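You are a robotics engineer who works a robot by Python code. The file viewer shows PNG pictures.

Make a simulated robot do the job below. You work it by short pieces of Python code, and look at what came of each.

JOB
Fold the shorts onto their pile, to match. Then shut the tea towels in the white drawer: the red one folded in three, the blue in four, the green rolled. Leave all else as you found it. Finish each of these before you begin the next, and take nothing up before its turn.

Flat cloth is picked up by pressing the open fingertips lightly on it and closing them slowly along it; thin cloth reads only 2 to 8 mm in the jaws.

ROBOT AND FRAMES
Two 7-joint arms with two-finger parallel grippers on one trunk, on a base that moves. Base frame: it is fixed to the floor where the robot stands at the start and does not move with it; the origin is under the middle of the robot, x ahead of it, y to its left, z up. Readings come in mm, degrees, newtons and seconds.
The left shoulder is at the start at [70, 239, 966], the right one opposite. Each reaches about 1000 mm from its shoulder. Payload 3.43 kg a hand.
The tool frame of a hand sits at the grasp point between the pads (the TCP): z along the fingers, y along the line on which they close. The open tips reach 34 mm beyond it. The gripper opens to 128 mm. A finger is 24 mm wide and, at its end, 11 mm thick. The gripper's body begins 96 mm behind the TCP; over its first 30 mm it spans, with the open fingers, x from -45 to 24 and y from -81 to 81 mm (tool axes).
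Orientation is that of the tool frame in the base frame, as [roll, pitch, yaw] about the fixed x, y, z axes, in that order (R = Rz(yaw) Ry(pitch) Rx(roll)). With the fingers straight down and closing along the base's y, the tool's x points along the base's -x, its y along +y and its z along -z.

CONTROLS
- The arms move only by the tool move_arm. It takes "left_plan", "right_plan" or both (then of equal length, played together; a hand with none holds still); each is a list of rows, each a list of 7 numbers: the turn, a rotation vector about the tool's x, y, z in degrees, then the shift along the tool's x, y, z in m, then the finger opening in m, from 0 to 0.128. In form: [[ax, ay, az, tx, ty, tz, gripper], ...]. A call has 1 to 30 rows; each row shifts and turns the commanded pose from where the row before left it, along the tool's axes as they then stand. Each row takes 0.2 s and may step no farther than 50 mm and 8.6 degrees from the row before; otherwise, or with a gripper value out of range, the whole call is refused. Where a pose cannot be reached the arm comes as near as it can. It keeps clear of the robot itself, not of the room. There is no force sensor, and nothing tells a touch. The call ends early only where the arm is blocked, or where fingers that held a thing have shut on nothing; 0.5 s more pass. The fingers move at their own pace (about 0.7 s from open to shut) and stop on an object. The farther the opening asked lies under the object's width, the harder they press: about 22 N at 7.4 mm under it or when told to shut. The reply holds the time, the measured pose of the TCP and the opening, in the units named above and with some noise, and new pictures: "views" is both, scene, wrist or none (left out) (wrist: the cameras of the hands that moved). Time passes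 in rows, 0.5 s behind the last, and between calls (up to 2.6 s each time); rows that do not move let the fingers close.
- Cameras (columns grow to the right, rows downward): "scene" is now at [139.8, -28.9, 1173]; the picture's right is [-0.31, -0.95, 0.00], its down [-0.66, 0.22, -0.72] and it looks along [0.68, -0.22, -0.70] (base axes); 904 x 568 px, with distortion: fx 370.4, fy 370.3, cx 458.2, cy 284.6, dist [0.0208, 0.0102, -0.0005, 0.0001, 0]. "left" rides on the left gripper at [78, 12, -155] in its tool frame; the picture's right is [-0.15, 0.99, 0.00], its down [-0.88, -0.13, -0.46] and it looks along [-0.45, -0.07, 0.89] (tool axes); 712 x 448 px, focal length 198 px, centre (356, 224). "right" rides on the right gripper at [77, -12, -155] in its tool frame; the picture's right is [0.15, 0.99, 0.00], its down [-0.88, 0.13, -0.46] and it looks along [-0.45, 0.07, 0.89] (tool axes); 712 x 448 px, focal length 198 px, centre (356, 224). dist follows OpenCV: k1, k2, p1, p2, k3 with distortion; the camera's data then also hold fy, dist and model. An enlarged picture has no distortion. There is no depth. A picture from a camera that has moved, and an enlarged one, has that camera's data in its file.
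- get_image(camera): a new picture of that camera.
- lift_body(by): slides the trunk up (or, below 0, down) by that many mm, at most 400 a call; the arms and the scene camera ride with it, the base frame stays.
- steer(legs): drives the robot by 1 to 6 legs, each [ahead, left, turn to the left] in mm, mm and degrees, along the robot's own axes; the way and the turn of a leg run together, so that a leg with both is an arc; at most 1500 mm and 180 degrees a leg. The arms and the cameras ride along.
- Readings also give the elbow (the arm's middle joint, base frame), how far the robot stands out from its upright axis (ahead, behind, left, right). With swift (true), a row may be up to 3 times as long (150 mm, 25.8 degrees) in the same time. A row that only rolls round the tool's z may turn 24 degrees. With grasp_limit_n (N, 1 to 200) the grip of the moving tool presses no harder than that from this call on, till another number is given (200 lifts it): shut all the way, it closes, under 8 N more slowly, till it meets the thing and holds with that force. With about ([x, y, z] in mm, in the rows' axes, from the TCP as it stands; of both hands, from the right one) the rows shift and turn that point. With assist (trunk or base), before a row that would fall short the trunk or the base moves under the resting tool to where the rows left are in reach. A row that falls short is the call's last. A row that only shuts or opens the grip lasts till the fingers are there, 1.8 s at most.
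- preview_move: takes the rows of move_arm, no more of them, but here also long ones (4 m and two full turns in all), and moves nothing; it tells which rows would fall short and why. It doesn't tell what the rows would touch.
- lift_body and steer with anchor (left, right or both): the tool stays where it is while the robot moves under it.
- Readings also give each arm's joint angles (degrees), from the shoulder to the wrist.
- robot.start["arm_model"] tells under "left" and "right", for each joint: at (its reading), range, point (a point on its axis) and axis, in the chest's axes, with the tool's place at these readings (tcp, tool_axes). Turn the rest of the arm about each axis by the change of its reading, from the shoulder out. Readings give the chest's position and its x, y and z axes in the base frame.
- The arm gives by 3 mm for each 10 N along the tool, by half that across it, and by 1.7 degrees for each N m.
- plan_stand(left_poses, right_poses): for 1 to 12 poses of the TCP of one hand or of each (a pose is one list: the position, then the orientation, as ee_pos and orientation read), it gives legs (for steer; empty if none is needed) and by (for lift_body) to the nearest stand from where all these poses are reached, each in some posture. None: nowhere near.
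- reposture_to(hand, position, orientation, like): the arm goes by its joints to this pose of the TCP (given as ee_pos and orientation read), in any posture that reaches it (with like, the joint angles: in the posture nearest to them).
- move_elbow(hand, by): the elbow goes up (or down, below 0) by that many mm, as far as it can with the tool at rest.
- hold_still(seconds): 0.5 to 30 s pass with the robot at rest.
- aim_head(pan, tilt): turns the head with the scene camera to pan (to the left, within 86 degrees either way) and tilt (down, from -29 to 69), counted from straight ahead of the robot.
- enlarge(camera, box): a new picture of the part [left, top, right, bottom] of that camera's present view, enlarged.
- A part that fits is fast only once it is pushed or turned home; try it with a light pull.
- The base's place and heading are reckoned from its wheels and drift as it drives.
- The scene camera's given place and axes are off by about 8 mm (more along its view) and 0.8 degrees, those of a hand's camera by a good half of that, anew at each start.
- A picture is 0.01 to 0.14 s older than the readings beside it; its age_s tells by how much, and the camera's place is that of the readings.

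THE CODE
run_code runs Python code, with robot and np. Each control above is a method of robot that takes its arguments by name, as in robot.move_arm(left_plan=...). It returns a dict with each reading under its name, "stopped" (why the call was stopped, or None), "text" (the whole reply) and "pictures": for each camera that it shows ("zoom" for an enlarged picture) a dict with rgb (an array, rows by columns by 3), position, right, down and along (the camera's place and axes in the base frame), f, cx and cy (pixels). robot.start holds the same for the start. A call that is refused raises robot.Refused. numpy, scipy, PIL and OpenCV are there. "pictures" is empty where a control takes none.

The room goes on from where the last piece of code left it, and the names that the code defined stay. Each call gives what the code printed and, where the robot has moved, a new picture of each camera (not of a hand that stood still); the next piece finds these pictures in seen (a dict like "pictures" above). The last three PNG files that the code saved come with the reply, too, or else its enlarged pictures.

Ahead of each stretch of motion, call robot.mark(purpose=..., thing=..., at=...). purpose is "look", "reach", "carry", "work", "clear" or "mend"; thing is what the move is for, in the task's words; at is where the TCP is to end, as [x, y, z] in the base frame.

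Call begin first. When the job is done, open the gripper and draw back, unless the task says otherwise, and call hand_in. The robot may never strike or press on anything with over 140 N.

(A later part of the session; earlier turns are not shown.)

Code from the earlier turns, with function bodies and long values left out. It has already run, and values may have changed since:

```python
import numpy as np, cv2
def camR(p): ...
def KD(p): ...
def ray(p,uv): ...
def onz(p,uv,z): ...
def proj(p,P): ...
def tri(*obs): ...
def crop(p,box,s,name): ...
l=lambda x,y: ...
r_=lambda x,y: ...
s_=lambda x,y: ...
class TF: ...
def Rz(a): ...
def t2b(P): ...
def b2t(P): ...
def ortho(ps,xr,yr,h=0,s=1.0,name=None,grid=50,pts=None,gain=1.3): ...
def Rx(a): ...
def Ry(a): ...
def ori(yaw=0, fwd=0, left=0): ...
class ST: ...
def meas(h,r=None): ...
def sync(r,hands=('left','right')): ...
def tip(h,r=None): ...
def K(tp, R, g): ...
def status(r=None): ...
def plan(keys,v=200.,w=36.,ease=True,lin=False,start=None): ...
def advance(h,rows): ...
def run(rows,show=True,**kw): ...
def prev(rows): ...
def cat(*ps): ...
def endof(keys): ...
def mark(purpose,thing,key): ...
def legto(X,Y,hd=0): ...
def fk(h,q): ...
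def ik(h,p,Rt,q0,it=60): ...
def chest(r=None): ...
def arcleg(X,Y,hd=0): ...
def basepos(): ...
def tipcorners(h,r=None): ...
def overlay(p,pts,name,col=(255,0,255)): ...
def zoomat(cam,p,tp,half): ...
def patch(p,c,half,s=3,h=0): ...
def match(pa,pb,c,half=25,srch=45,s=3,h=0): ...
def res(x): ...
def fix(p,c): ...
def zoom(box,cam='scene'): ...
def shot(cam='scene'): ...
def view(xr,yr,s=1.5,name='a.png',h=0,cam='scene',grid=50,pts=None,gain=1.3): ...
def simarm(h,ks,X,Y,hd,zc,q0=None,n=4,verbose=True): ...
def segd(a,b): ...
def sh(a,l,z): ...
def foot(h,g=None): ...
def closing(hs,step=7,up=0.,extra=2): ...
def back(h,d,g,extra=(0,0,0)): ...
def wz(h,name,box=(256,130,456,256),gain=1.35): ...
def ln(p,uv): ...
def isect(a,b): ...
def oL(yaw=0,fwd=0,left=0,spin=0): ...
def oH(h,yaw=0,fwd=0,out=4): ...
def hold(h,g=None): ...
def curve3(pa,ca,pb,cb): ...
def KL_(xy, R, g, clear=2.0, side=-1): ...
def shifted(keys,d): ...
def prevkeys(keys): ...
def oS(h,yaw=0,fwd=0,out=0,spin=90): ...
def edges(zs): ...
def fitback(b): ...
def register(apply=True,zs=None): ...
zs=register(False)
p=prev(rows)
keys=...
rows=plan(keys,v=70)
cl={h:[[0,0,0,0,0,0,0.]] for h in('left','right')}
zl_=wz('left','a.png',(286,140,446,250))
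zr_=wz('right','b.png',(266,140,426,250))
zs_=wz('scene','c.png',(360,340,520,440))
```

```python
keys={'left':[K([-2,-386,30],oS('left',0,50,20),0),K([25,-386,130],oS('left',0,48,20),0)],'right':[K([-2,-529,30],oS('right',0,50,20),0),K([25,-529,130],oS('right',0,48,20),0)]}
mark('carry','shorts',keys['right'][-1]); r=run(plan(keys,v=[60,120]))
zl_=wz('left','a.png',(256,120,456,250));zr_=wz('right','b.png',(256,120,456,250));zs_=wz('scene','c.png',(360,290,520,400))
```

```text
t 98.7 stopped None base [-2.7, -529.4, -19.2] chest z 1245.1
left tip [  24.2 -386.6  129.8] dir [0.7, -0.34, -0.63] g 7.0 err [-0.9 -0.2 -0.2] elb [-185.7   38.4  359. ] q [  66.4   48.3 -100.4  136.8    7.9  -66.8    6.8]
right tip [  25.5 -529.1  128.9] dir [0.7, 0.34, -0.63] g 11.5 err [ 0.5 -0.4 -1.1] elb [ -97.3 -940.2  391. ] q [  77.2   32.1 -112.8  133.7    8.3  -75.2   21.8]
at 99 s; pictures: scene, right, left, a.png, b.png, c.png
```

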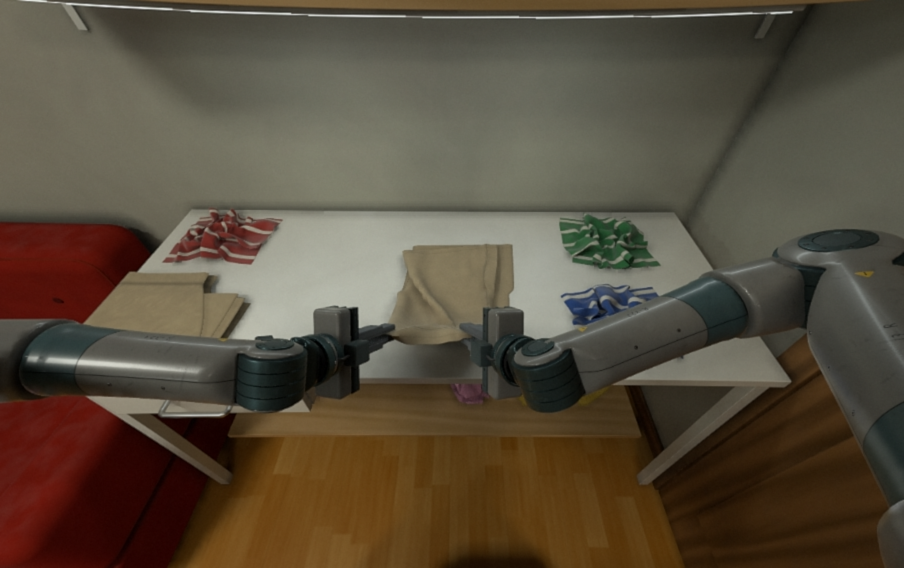

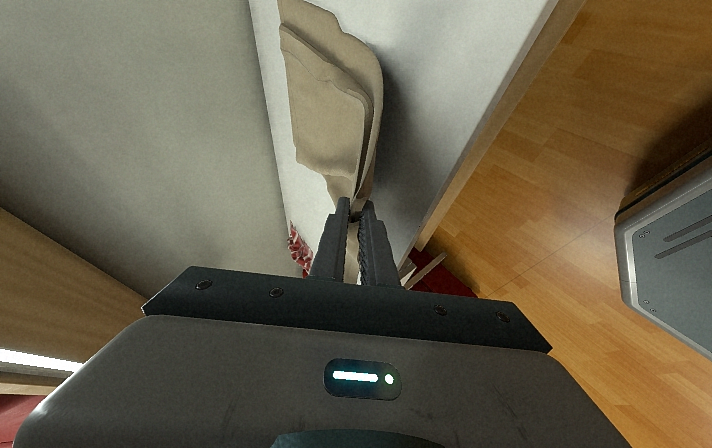

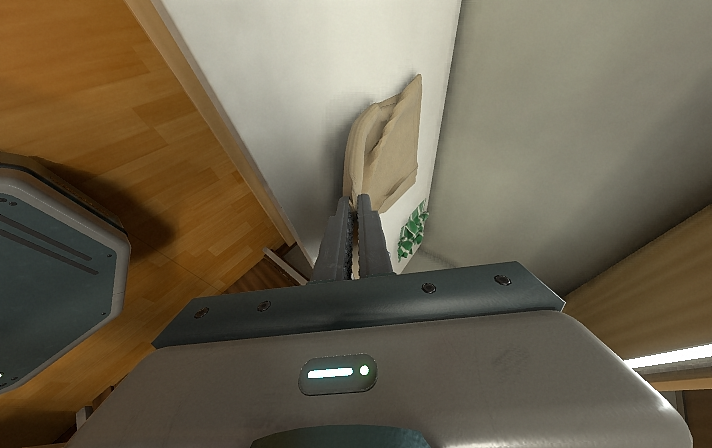

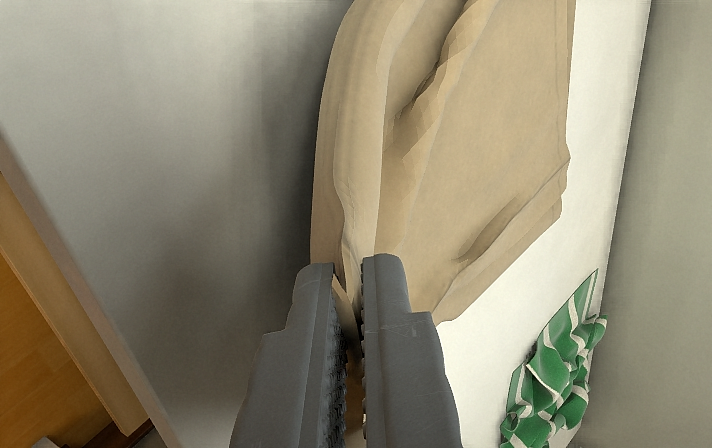

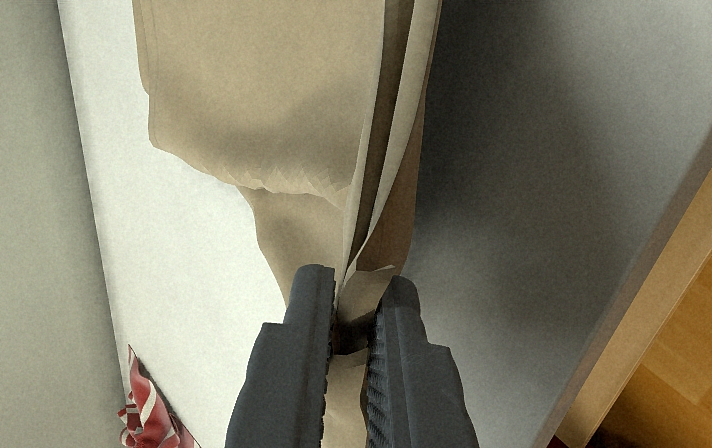

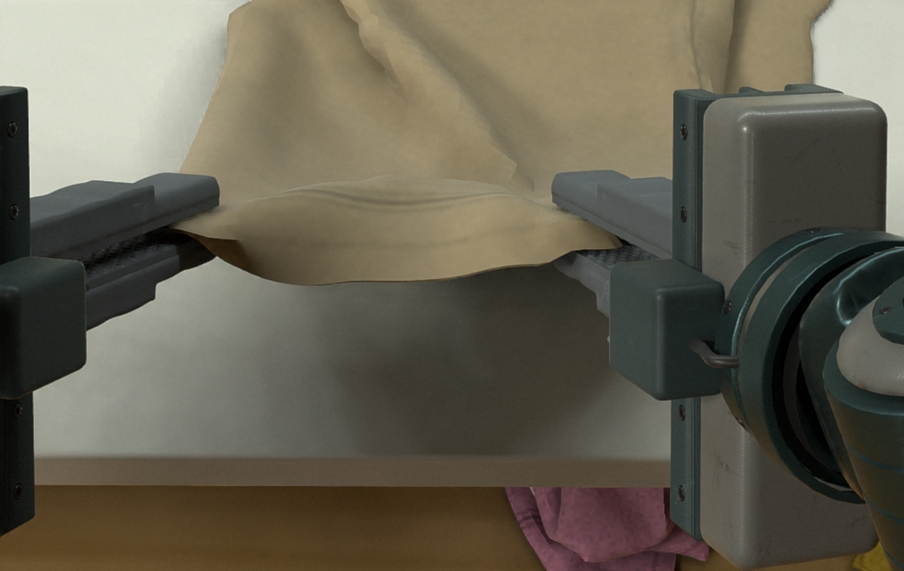

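```python
keys={h:[K([70,Y,260],oS(h,0,46,20),0),K([70,Y,420],oS(h,0,45,20),0),K([25,Y,505],oS(h,0,45,20),0)] for h,Y in(('left',-385),('right',-530))}
rows=plan(keys,v=[170,170,110]); p=prev(rows)
if 'every row' in p['text']:
    mark('carry','shorts',keys['right'][-1]); r=run(rows)
    zs_=wz('scene','c.png',(300,100,580,400))
```

```text
15 rows: every row is in reach
t 102.8 stopped None base [-2.7, -529.4, -19.2] chest z 1244.4
left tip [  24.  -385.9  505.9] dir [0.67, -0.34, -0.66] g 7.0 err [-1.3 -0.5  0.8] elb [-187.5   37.7  622. ] q [114.9  48.1 -79.6 134.6  78.6 -75.7  -5.7]
right tip [  26.7 -529.3  504. ] dir [0.66, 0.34, -0.67] g 11.5 err [ 1.9  0.1 -0.9] elb [-154.8 -960.3  687. ] q [123.   35.4 -90.1 131.3  75.9 -71.4   6. ]
at 104 s; pictures: scene, right, left, c.png
```

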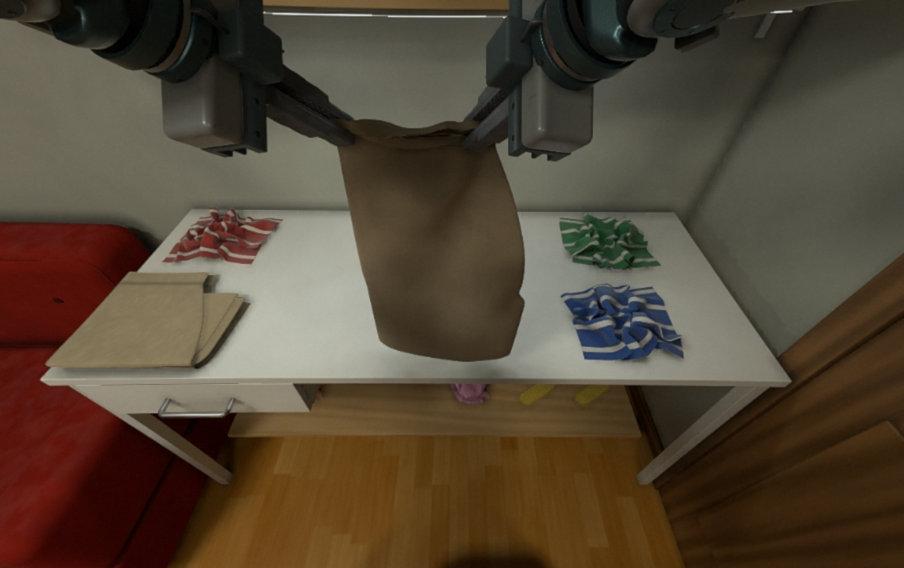

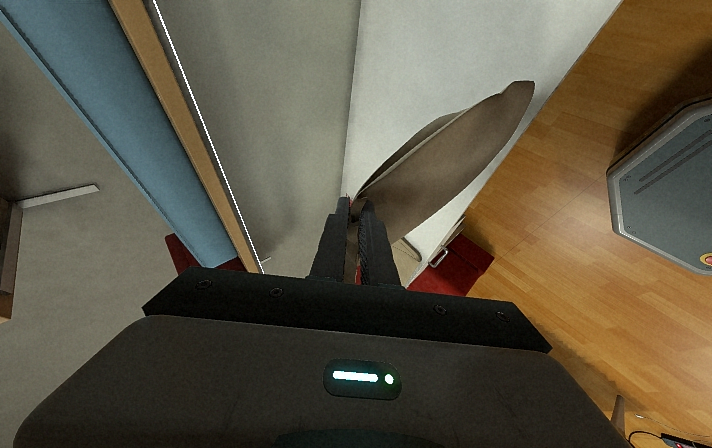

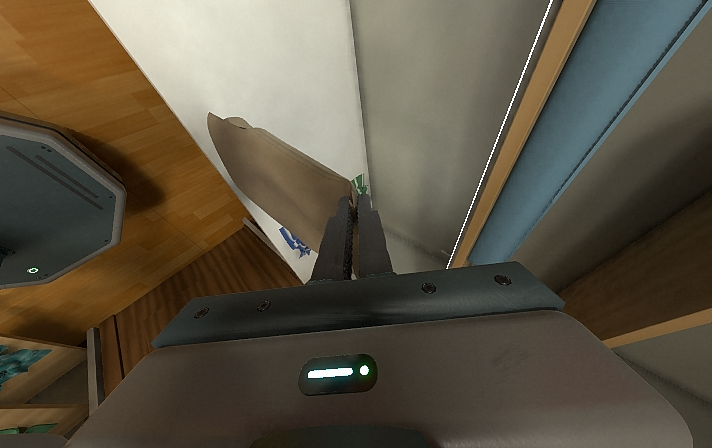

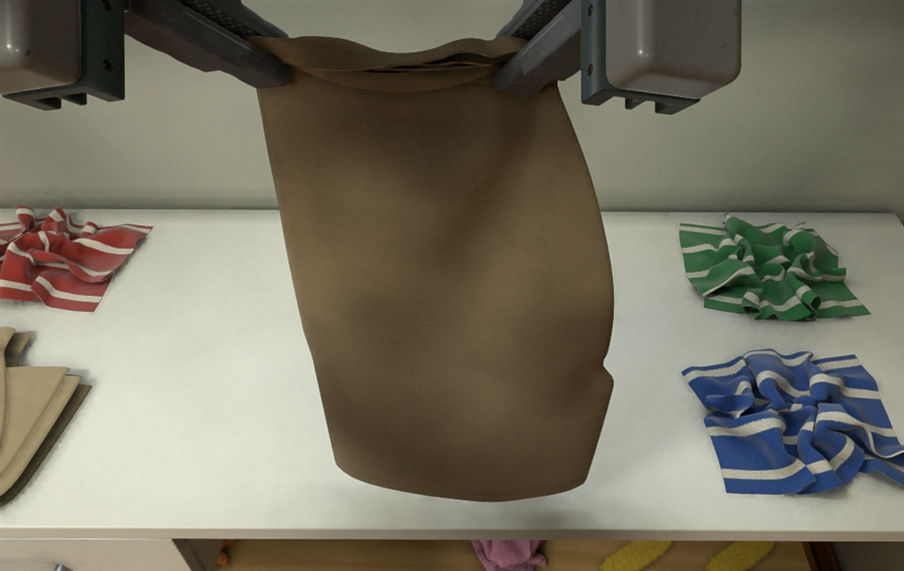

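```python
zl_=wz('left','a.png',(170,90,390,228),gain=1.6);zr_=wz('right','b.png',(330,60,570,211),gain=1.6)
print('hemL',[b2t(onz(zs_,(337,465),TF.z+h)) for h in (30,45,60)]);print('hemR',[b2t(onz(zs_,(586,484),TF.z+h)) for h in (30,45,60)]);print('hemM',[b2t(onz(zs_,(485,501),TF.z+h)) for h in (30,45,60)])
```

```text
hemL [array([  61.7, -348.3,   30. ]), array([  51.4, -352. ,   45. ]), array([  41.2, -355.7,   60. ])]
hemR [array([  38.1, -625.8,   30. ]), array([  28.4, -623.2,   45. ]), array([  18.7, -620.6,   60. ])]
hemM [array([  16.1, -514.6,   30. ]), array([   6.9, -514.5,   45. ]), array([  -2.4, -514.4,   60. ])]
at 105 s; pictures: a.png, b.png
```

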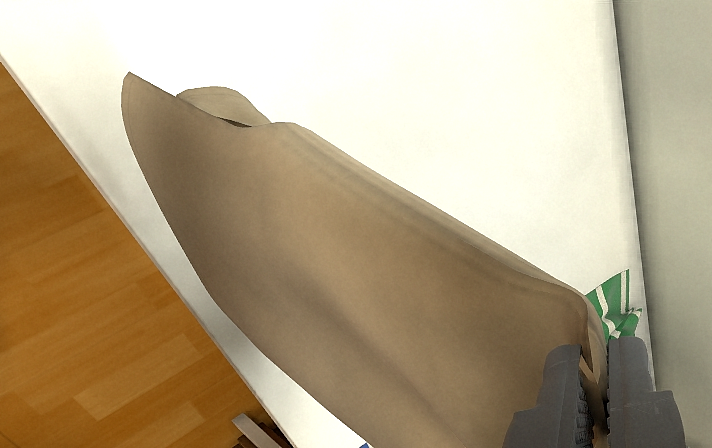

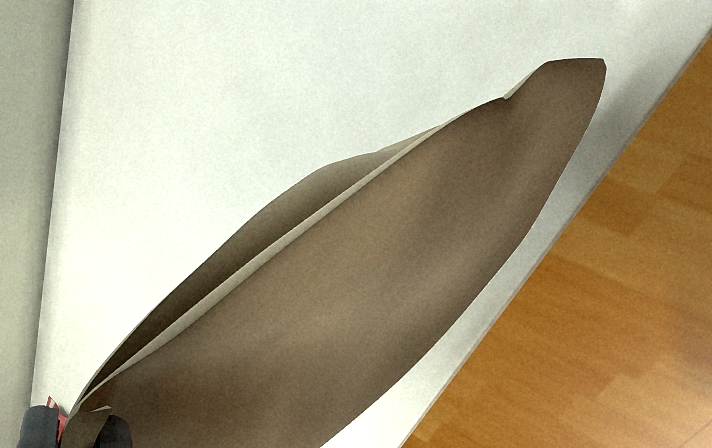

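```python
for n,o in [('hem inner',((zl_,(129,72)),(zs_,(337,465)))),('hem outer',((zr_,(604,60)),(zs_,(586,484)))),('notch',((zr_,(506,98)),(zs_,(604,366)))),('crotch',((zl_,(290,123)),(zs_,(304,333)))),('far leg inner',((zl_,(178,95)),(zs_,(337,465))))]:
    X,e=tri(*o); print(n,b2t(X),e)
```

```text
hem inner [  48.  -357.2   55.3] [4.2, 4.2]
hem outer [  35.2 -625.4   34.2] [0.4, 0.4]
notch [  24.9 -617.8  237.2] [0.1, 0.1]
crotch [  55.4 -358.7  255.5] [9.0, 9.0]
far leg inner [  54.3 -367.2   65.6] [18.3, 18.3]
at 105 s; pictures: none, as the robot has not moved
```

```python
keys={'left':[K([15,-222,510],oS('left',0,45,20),0)],'right':[K([15,-366,522],oS('right',0,45,20),0)]}
rows=plan(keys,v=120); p=prev(rows)
if 'every row' in p['text']:
    mark('carry','shorts',K([200,285,510],oS('left',0,45,20),0)); r=run(rows)
    r=robot.steer(legs=[arcleg(-355,3,0)]); sync(r); status(); print(basepos())
```

```text
8 rows: every row is in reach
t 108.3 stopped None base [-2.7, -529.4, -19.2] chest z 1245.9
left tip [  13.9 -222.4  510.4] dir [0.67, -0.34, -0.66] g 7.0 err [-1.2  0.1  0.3] elb [-323.4  138.6  557. ] q [112.7  72.5 -76.1 131.9  90.7 -71.6 -33.3]
right tip [  17.1 -365.6  521.2] dir [0.66, 0.34, -0.67] g 11.5 err [ 2.2 -0.3 -0.7] elb [-115.8 -793.1  733. ] q [124.9  11.6 -89.2 117.1  75.3 -74.2  15.7]
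t 112.6 stopped None base [327.9, -108.8, -19.1] chest z 1245.9
left tip [190.4 283.9 511. ] dir [0.67, -0.34, -0.66] g 7.0 err [0. 0. 0.] elb [-145.5  645.5  557. ] q [112.7  72.5 -76.  131.9  90.8 -71.6 -33.3]
right tip [193.7 140.6 521.4] dir [0.67, 0.34, -0.67] g 11.5 err [0. 0. 0.] elb [  59.9 -285.8  733. ] q [125.   11.5 -89.2 117.   75.3 -74.4  16.1]
(array([-359. ,    6.7]), np.float64(0.14112189217767224))
at 113 s; pictures: scene, right, left
```

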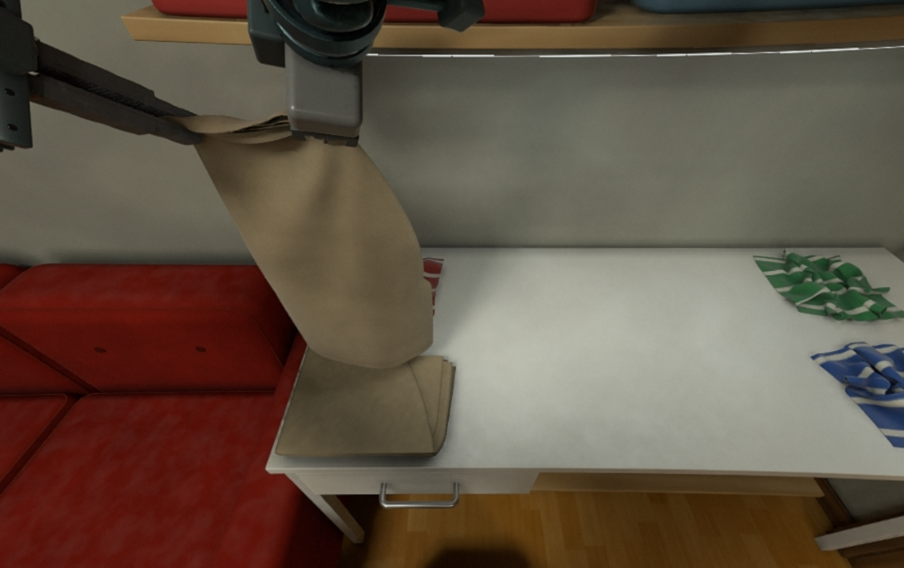

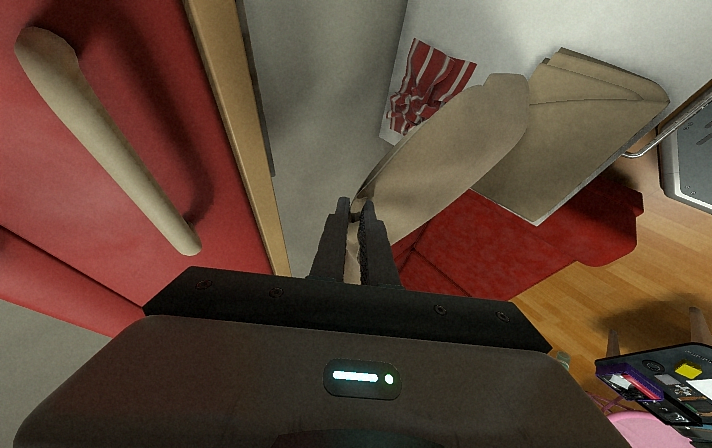

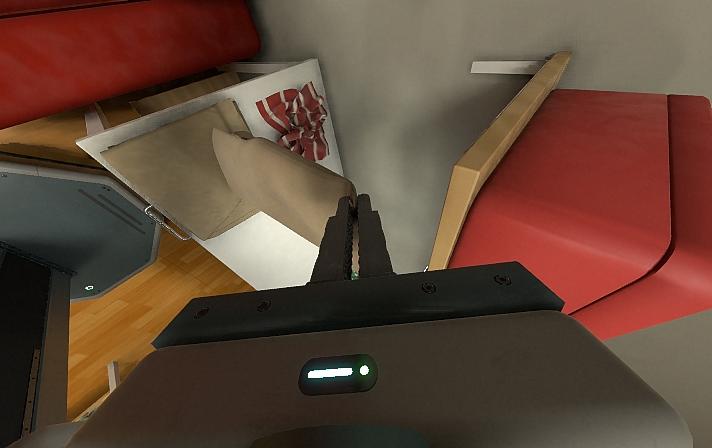

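```python
zs=register(True)
Ss=shot();Ls=shot('left');Rs=shot('right')
print('shelf corner low',b2t(tri((Ss,(134,40)),(Ls,(455,166)))[0]),'top',b2t(tri((Ss,(122,16)),(Ls,(479,172)))[0]))
zl_=wz('left','a.png',(160,80,360,206),gain=1.4);zr_=wz('right','b.png',(420,40,620,166),gain=1.4);zs_=wz('scene','c.png',(260,280,480,470)); status()
```

```text
back slope -0.0033 X0 592.1 n 49 span 1225 dy []
back slope -0.0010 X0 590.2 n 49 span 1225 dy [5.6]
shelf corner low [233.8 322.8 583.2] top [235.2 322.4 601.2]
t 112.6 stopped None base [327.9, -108.8, -19.1] chest z 1245.9
left tip [189.1 279.1 511. ] dir [0.67, -0.35, -0.66] g 7.0 err [0. 0. 0.] elb [-146.   641.4  557. ] q [112.7  72.5 -76.  131.9  90.8 -71.6 -33.3]
right tip [192.2 135.9 521.4] dir [0.67, 0.33, -0.67] g 11.5 err [0. 0. 0.] elb [  57.4 -290.3  733. ] q [125.   11.5 -89.2 117.   75.3 -74.4  16.1]
at 115 s; pictures: a.png, b.png, c.png
```

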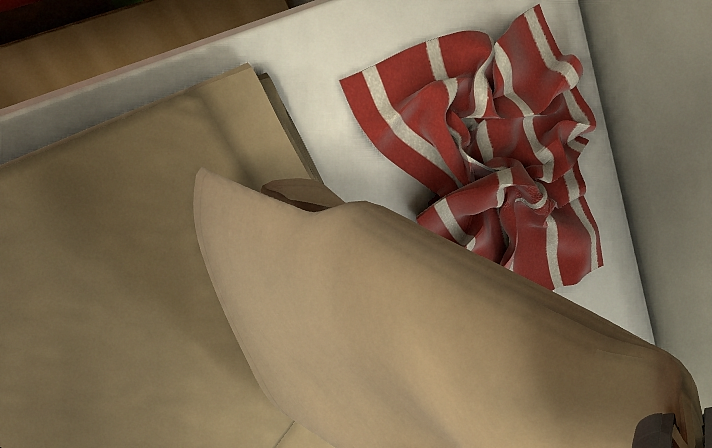

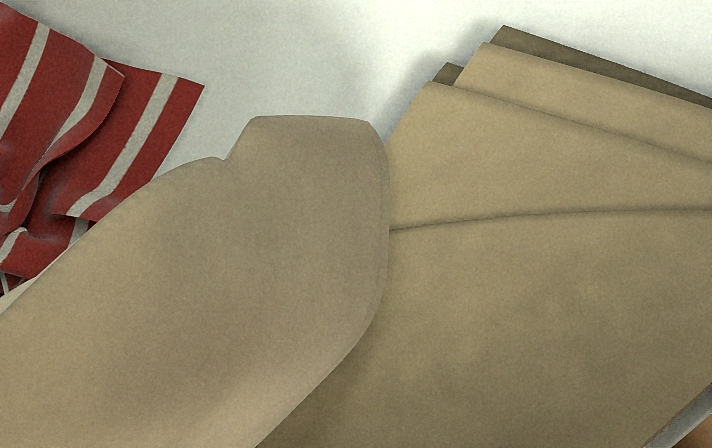

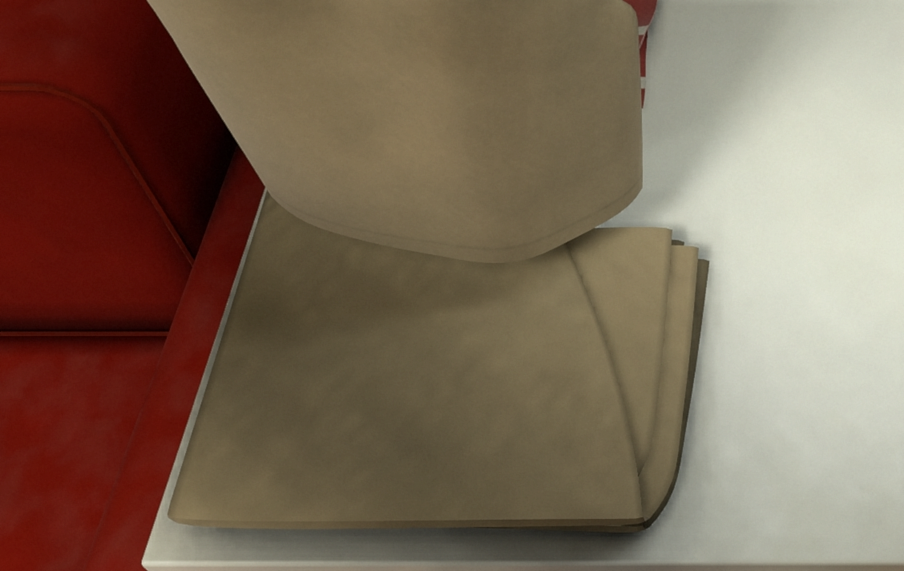

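```python
for n,o in [('hem inner',((zl_,(200,169)),(zs_,(270,193)))),('hem outer',((zr_,(368,122)),(zs_,(640,192)))),('pile leg',((zr_,(427,81)),(zs_,(671,229))))]:
    X,e=tri(*o); print(n,b2t(X),e)
curve3(zs_,[(330,232),(420,251),(500,263),(560,248),(600,226)],zr_,[(368,122),(386,150),(389,230),(383,290),(368,330),(330,372),(260,445)])
print(b2t(onz(zs_,(169,516),TF.z+32)),b2t(onz(zs_,(640,520),TF.z+27)),b2t(onz(zl_,(249,63),TF.z+32)),b2t(onz(zs_,(143,563),TF.z)))
```

```text
hem inner [204.3 280.1  80.7] [0.8, 0.8]
hem outer [220.4  37.5  57.9] [1.3, 1.3]
pile leg [212.1  17.1  25.1] [0.9, 0.9]
(330, 232) [164.5 214.   91.3] [14.9, 14.9] [260. 445.]
(420, 251) [162.1 175.4  77.1] [0.2, 0.2] [293.8 409.8]
(500, 263) [154.9 123.9  74.5] [0.0, 0.0] [365.4 332.9]
(560, 248) [170.8  88.3  66.7] [0.1, 0.1] [386.3 256.9]
(600, 226) [188.5  63.5  65.2] [0.1, 0.1] [387.8 196.9]
[ 15.2 300.7  32. ] [14.5 31.2 27. ] [279.  311.2  32. ] [ -0.1 321.8   0. ]
at 115 s; pictures: none, as the robot has not moved
```

```python
print('case face',b2t(onz(Ls,(487,178),TF.z+601)),b2t(onz(Rs,(262,270),TF.z+601)))
path=[(232,500,54),(238,474,54),(208,446,50),(150,400,40),(80,338,24),(14,276,8)]
dz=[14,14,12,8,5,3]
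keys={'left':[K([x,282,z],oS('left',0,f,20),0) for x,z,f in path],'right':[K([x,138,z+d],oS('right',0,f,20),0) for (x,z,f),d in zip(path,dz)]}
rows=plan(keys,v=[70,50,70,100,100,100]); p=prev(rows)
if 'every row' in p['text']:
    mark('carry','shorts',keys['left'][-1]); r=run(rows)
    zl_=wz('left','a.png',(200,40,520,240),gain=1.3);zr_=wz('right','b.png',(200,40,560,266),gain=1.3)
```

```text
case face [281.4 288.4 601. ] [325.  358.3 601. ]
22 rows: left hand would fall short: row 18 (row 18: joint 4 at its end (1 is at the shoulder); short by 21.0 mm and 3.0 degrees; the last pose is in reach with the trunk moved by -50.0 mm; with assist the robot looks for a place from which the rows are in reach)
at 115 s; pictures: scene
```

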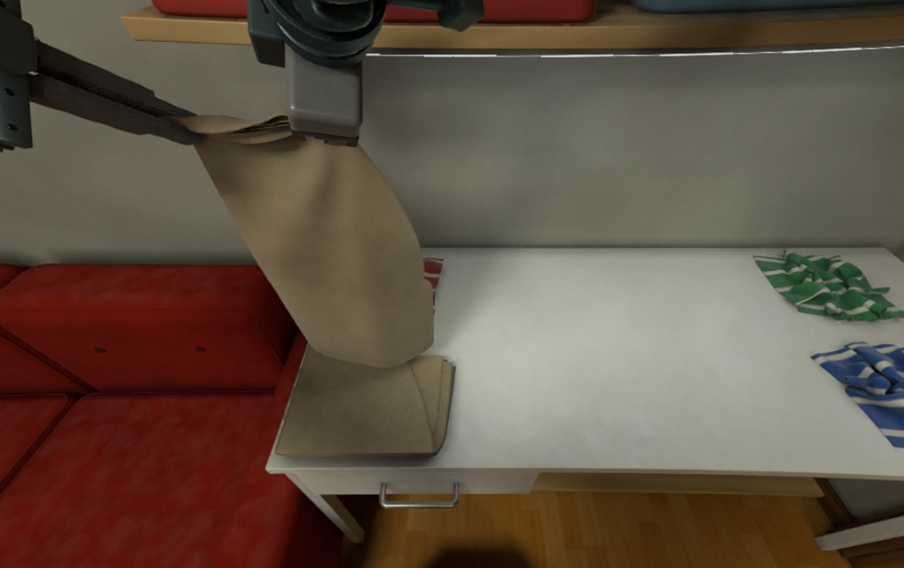

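```python
path=[(232,500,52),(238,474,52),(208,446,44),(150,400,28),(80,338,10),(14,276,-5)]
keys={'left':[K([x,282,z],oS('left',0,f,20),0) for x,z,f in path],'right':[K([x,138,z+d],oS('right',0,f,20),0) for (x,z,f),d in zip(path,dz)]}
rows=plan(keys,v=[70,50,70,100,100,100]); p=prev(rows)
if 'every row' in p['text']:
    mark('carry','shorts',keys['left'][-1]); r=run(rows)
    zl_=wz('left','a.png',(200,40,520,240),gain=1.3);zr_=wz('right','b.png',(200,40,560,266),gain=1.3)
```

```text
22 rows: every row is in reach
t 120.8 stopped None base [327.9, -108.8, -19.1] chest z 1246.1
left tip [ 15.4 281.3 275.4] dir [-0.08, -0.35, -0.94] g 6.6 err [ 1.  -1.  -0.6] elb [-157.8  651.1  503. ] q [ 95.5  76.3 -87.9 137.3 109.9 -78.6 -28.5]
right tip [ 15.3 137.7 278.3] dir [-0.08, 0.34, -0.94] g 11.5 err [ 1.  -0.7 -0.7] elb [ 130. -280.  559.] q [ 99.7  10.1 -91.8 123.1  94.1 -64.4  24.3]
at 121 s; pictures: scene, right, left, a.png, b.png
```

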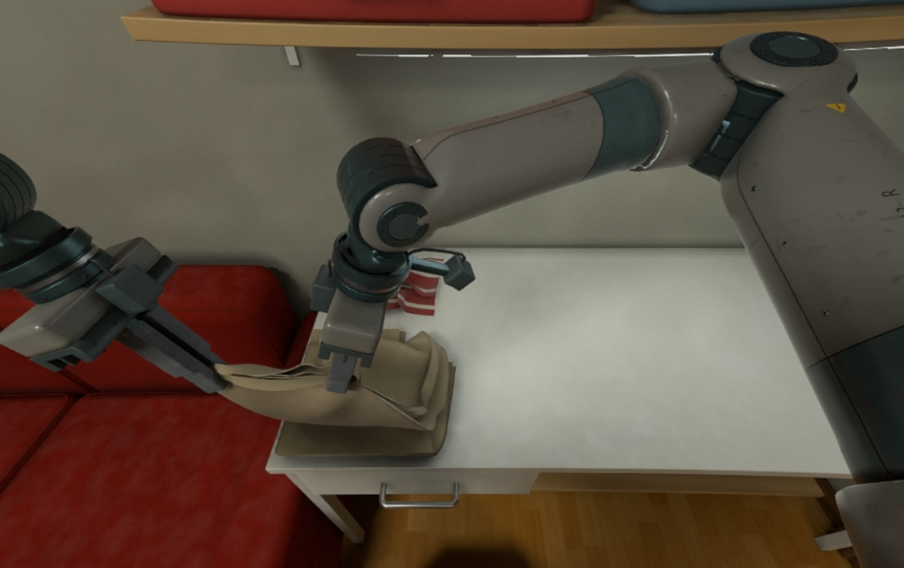

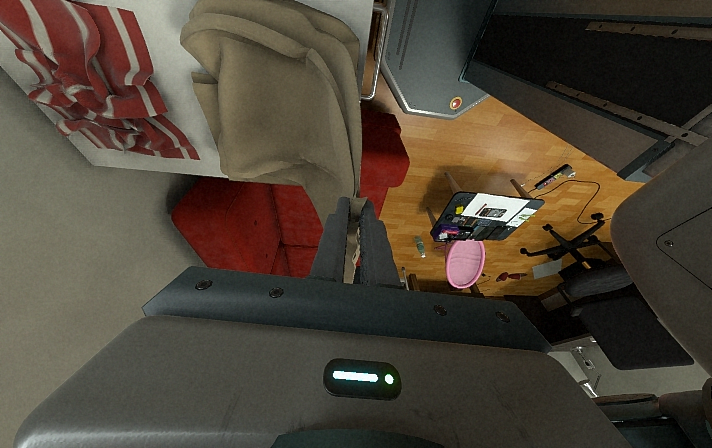

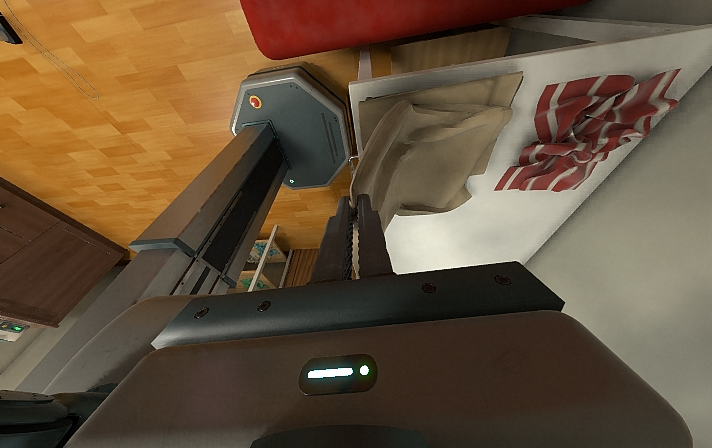

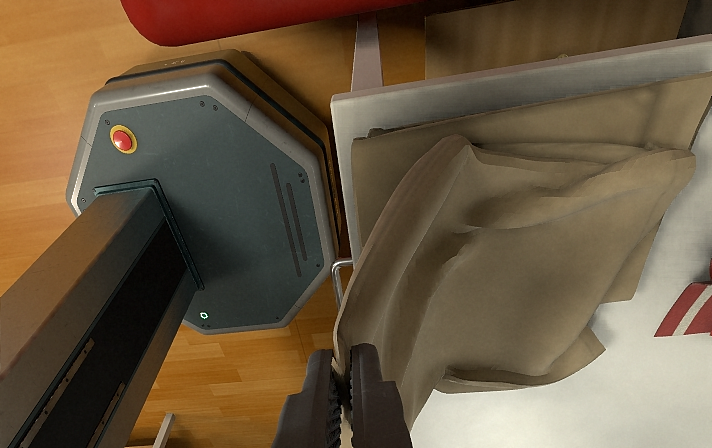

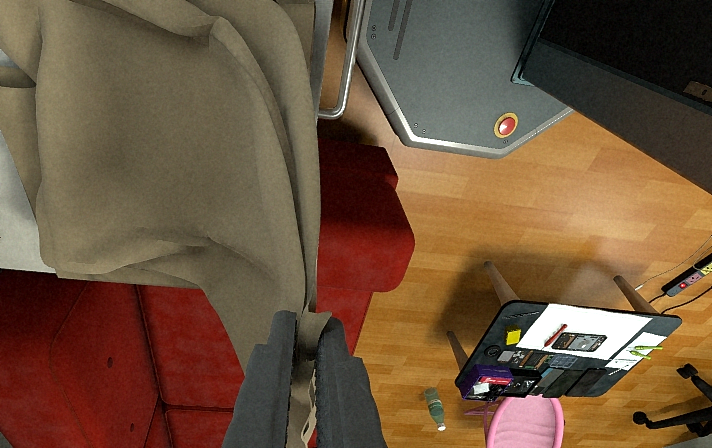

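```python
view((-30,340),(-70,360),s=2,name='a.png',cam='right',h=38,gain=1.4);view((-30,340),(-70,360),s=2,name='b.png',cam='left',h=38,gain=1.4);zs_=wz('scene','c.png',(260,310,480,470))
```

```text
at 121 s; pictures: a.png, b.png, c.png
```

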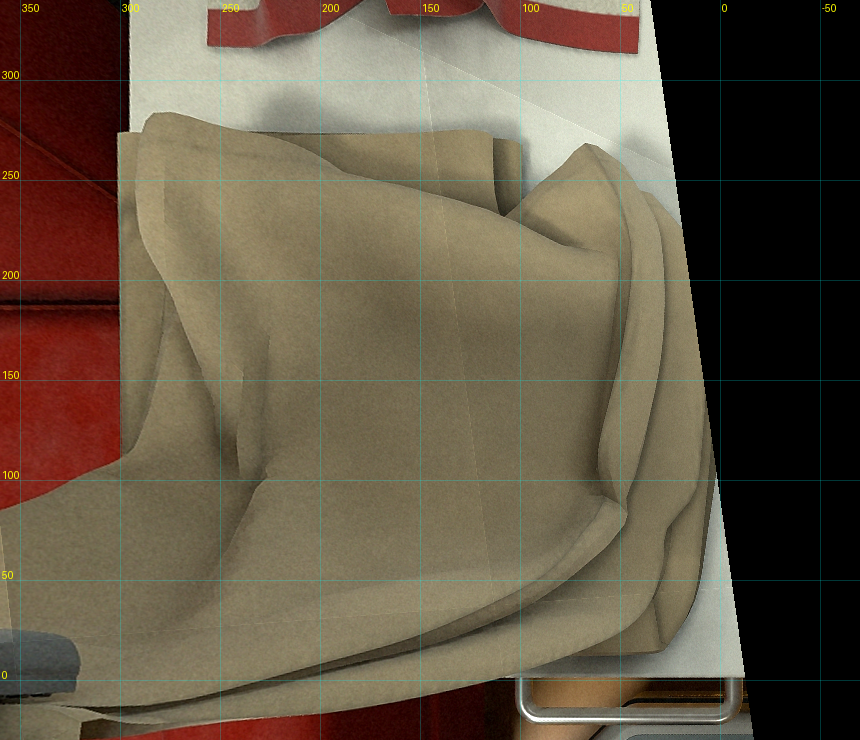

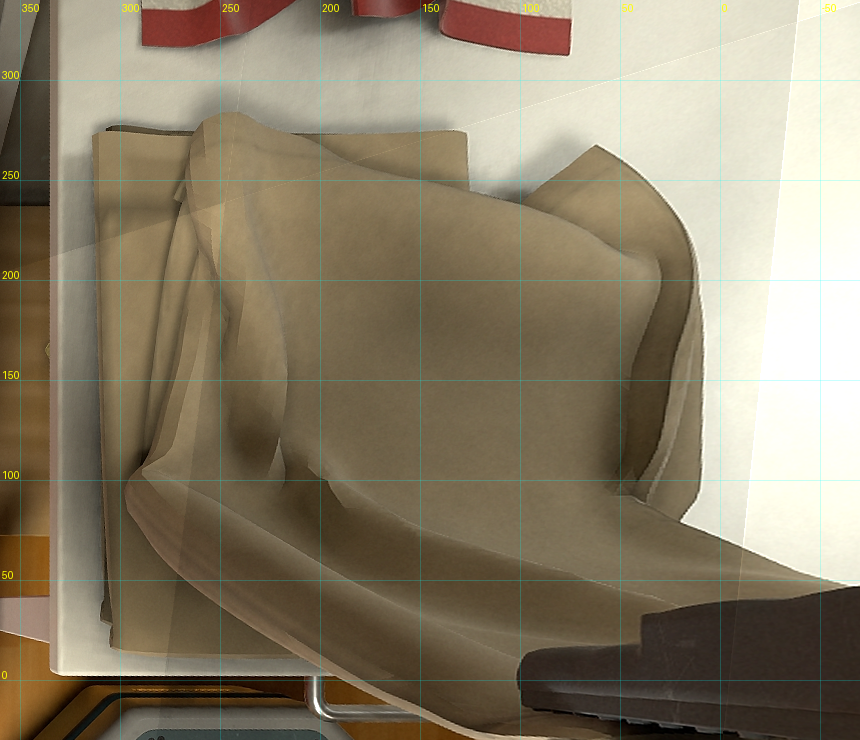

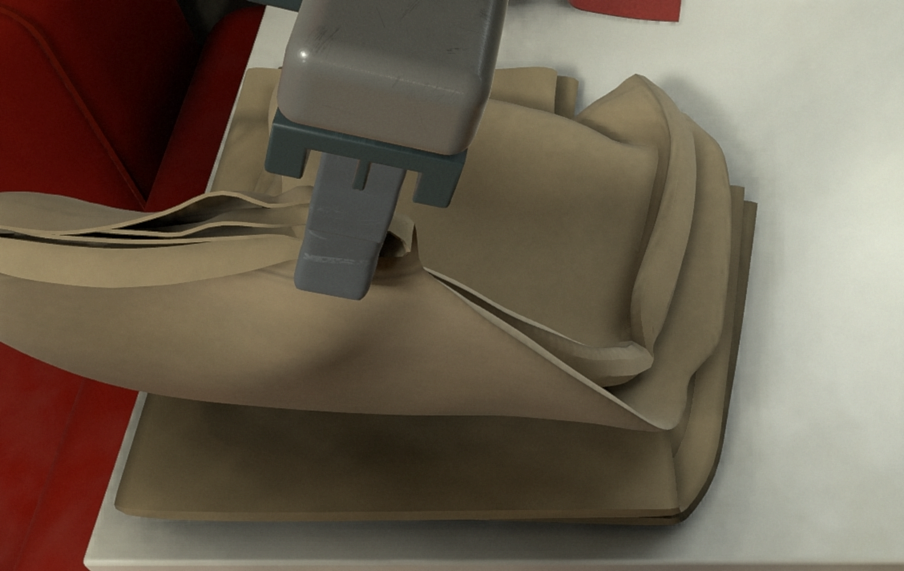

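```python
path=[(85,350,12),(160,440,36),(215,500,58),(275,503,77)]
dz=[4,5,6,6]
keys={'left':[K([x,y,z],oS('left',0,f,20),0) for (x,z,f),y in zip(path,(282,280,278,276))],'right':[K([x,y,z+d],oS('right',0,f,20),0) for (x,z,f),d,y in zip(path,dz,(137,134,131,128))]}
rows=plan(keys,v=[140,140,110,70]); p=prev(rows)
for h in keys: simarm(h,keys[h],*basepos()[0],0,1245)
if 'every row' in p['text']:
    mark('mend','shorts',keys['left'][-1]); r=run(rows)
```

```text
16 rows: every row is in reach
left tip [ 85. 282. 350.] err 0 q [102.  74. -82. 134. 106. -78. -31.] elb [-152.  647.  522.] wr [ 32. 374. 598.]
left tip [160. 280. 440.] err 0 q [106.  74. -77. 134.  92. -72. -32.] elb [-154.  647.  536.] wr [ 11. 372. 645.]
left tip [215. 278. 500.] err 0 q [105.  75. -76. 137.  72. -61. -30.] elb [-160.  649.  530.] wr [ -0. 370. 634.]
left tip [275. 276. 503.] err 0 q [ 93.  75. -79. 137.  37. -47. -20.] elb [-152.  649.  501.] wr [ 28. 368. 560.]
right tip [ 85. 137. 354.] err 0 q [109.  11. -90. 120.  90. -69.  21.] elb [ 109. -284.  628.] wr [ 32.  45. 602.]
right tip [160. 134. 445.] err 0 q [118.  11. -91. 121.  76. -73.  20.] elb [  80. -287.  692.] wr [ 11.  42. 650.]
right tip [215. 131. 506.] err 0 q [122.  11. -95. 123.  56. -77.  23.] elb [  66. -284.  716.] wr [ -0.  39. 640.]
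right tip [275. 128. 509.] err 0 q [ 119.   10. -105.  123.   30.  -81.   26.] elb [  84. -275.  687.] wr [ 28.  36. 566.]
t 124.7 stopped None base [327.9, -108.8, -19.1] chest z 1246.6
left tip [275.5 275.4 501.8] dir [0.91, -0.34, -0.21] g 6.6 err [ 0.3 -0.7 -1.2] elb [-151.8  649.   504. ] q [ 93.7  75.4 -79.4 138.   36.7 -47.6 -19.6]
right tip [275.2 128.7 507.7] dir [0.91, 0.34, -0.21] g 11.2 err [ 0.4  0.5 -1.2] elb [  85.1 -275.4  692. ] q [ 119.4    9.3 -105.2  124.5   29.7  -81.8   26.9]
at 125 s; pictures: scene, right, left
```

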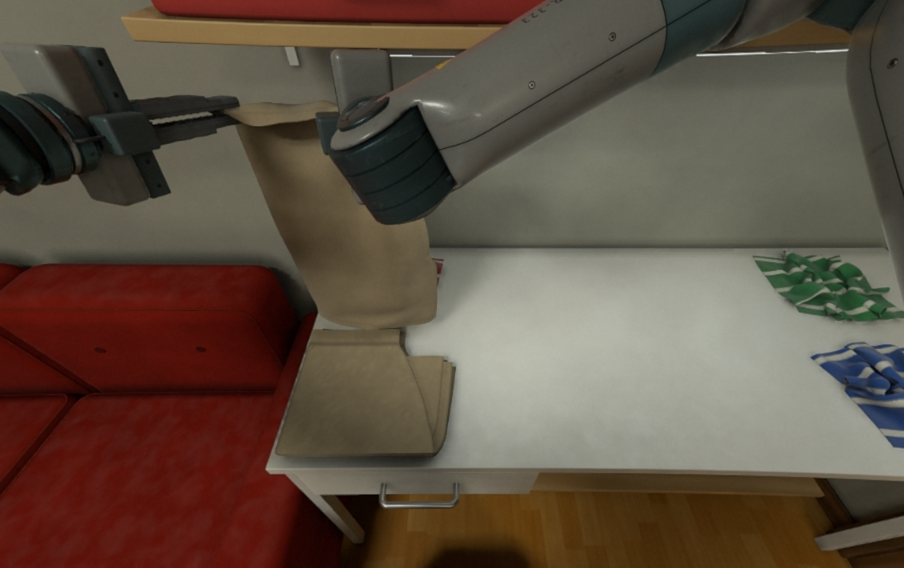

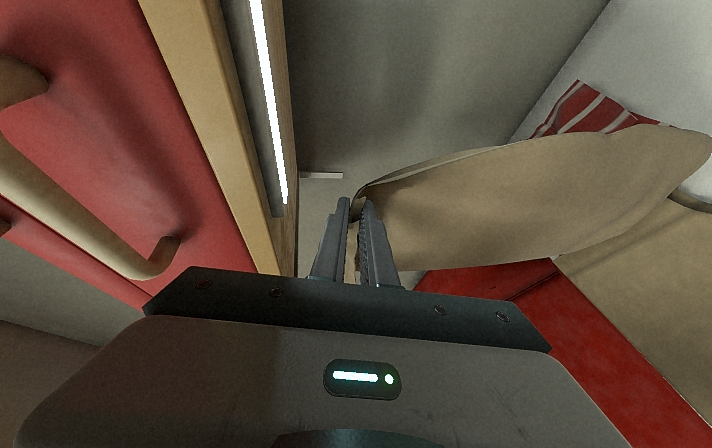

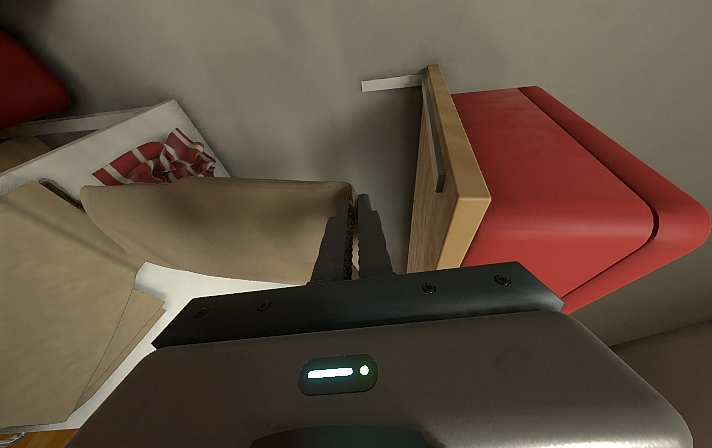

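```python
zl_=wz('left','a.png',(40,150,240,290),gain=1.4);zr_=wz('right','b.png',(540,100,712,260),gain=1.4);zs_=wz('scene','c.png',(290,250,470,370))
```

```text
at 127 s; pictures: a.png, b.png, c.png
```

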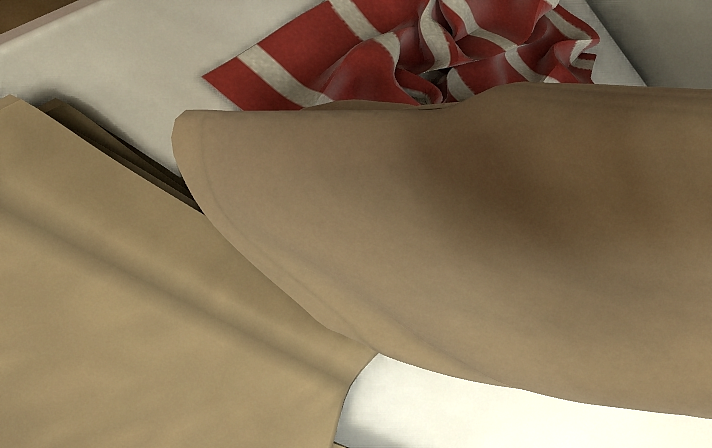

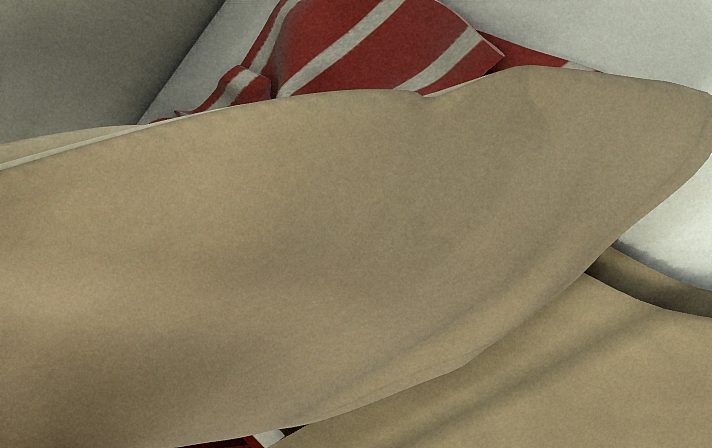

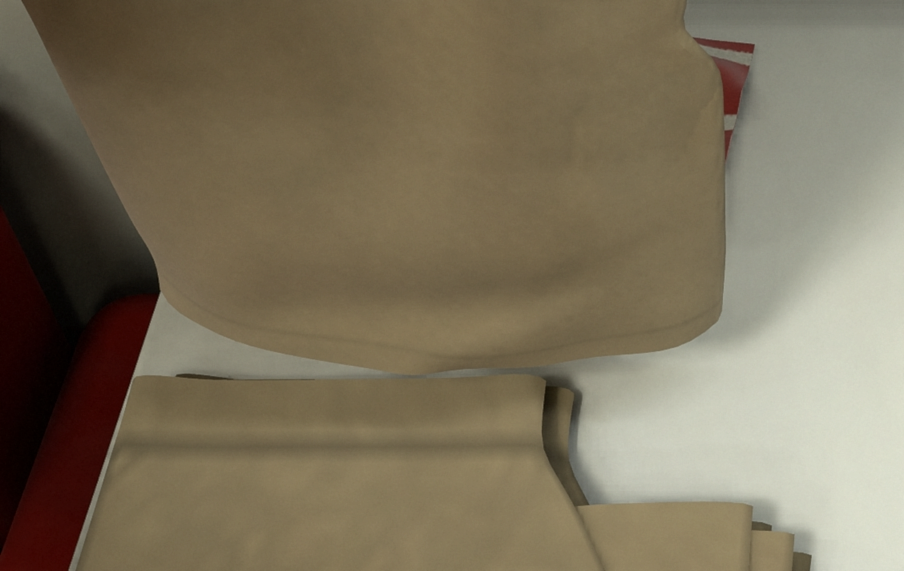

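```python
for n,o in [('hem inner',((zl_,(182,111)),(zs_,(161,290)))),('hem outer',((zr_,(711,93)),(zs_,(721,315)))),('mid',((zl_,(330,331)),(zs_,(415,374)),(zr_,(465,366))))]:
    X,e=tri(*o); print(n,b2t(X),e)
curve3(zs_,[(520,366),(600,357),(670,348)],zr_,[(465,366),(530,315),(585,272),(640,222),(712,155)])
curve3(zs_,[(200,322),(280,352),(340,364)],zl_,[(182,111),(172,145),(185,190),(225,240),(280,290),(330,331)])
```

```text
hem inner [297.  287.4  73.7] [2.2, 2.2]
hem outer [299.9  32.8  49.8] [1.0, 1.0]
mid [251.9 165.9  68.5] [0.8, 0.9, 0.5]
(520, 366) [259.3 121.8  64.1] [0.2, 0.2] [549.  300.2]
(600, 357) [267.   86.9  60.5] [0.0, 0.0] [624.8 235.8]
(670, 348) [275.8  56.   55.9] [0.1, 0.1] [697.1 168.9]
(200, 322) [273.4 264.4  77.2] [0.0, 0.0] [182.3 180.7]
(280, 352) [330.2 261.1 -18.6] [0.0, 0.0] [181.3 113.3]
(340, 364) [259.9 202.1  64.2] [0.1, 0.1] [270.5 281.4]
at 127 s; pictures: none, as the robot has not moved
```

```python
path=[(296,262,478,77),(312,260,460,77),(230,265,456,62),(150,272,430,36),(80,279,385,14)]
dz=[8,9,9,8,6]
keys={'left':[K([x,y,z],oS('left',0,f,20),0) for x,y,z,f in path],'right':[K([x,y-147,z+d],oS('right',0,f,20),0) for (x,y,z,f),d in zip(path,dz)]}
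rows=plan(keys,v=[60,50,80,90,90]); p=prev(rows)
if 'every row' in p['text']:
    mark('carry','shorts',keys['left'][-1]); r=run(rows)
    view((-30,360),(-70,360),s=2,name='a.png',cam='right',h=38,gain=1.4);view((-30,360),(-70,360),s=2,name='b.png',cam='left',h=38,gain=1.4)
```

```text
20 rows: every row is in reach
t 131.8 stopped None base [327.9, -108.8, -19.1] chest z 1245.9
left tip [ 81.  278.4 383.8] dir [0.23, -0.34, -0.91] g 6.6 err [ 0.6 -0.8 -1.2] elb [-152.1  646.7  537. ] q [107.4  74.4 -80.9 135.7 108.4 -80.2 -28.1]
right tip [ 81.  132.5 390.2] dir [0.23, 0.34, -0.91] g 11.5 err [ 1.1  0.2 -0.8] elb [  96.9 -288.3  665. ] q [114.3  11.3 -88.1 121.6  93.1 -69.5  21.6]
at 133 s; pictures: scene, right, left, a.png, b.png
```

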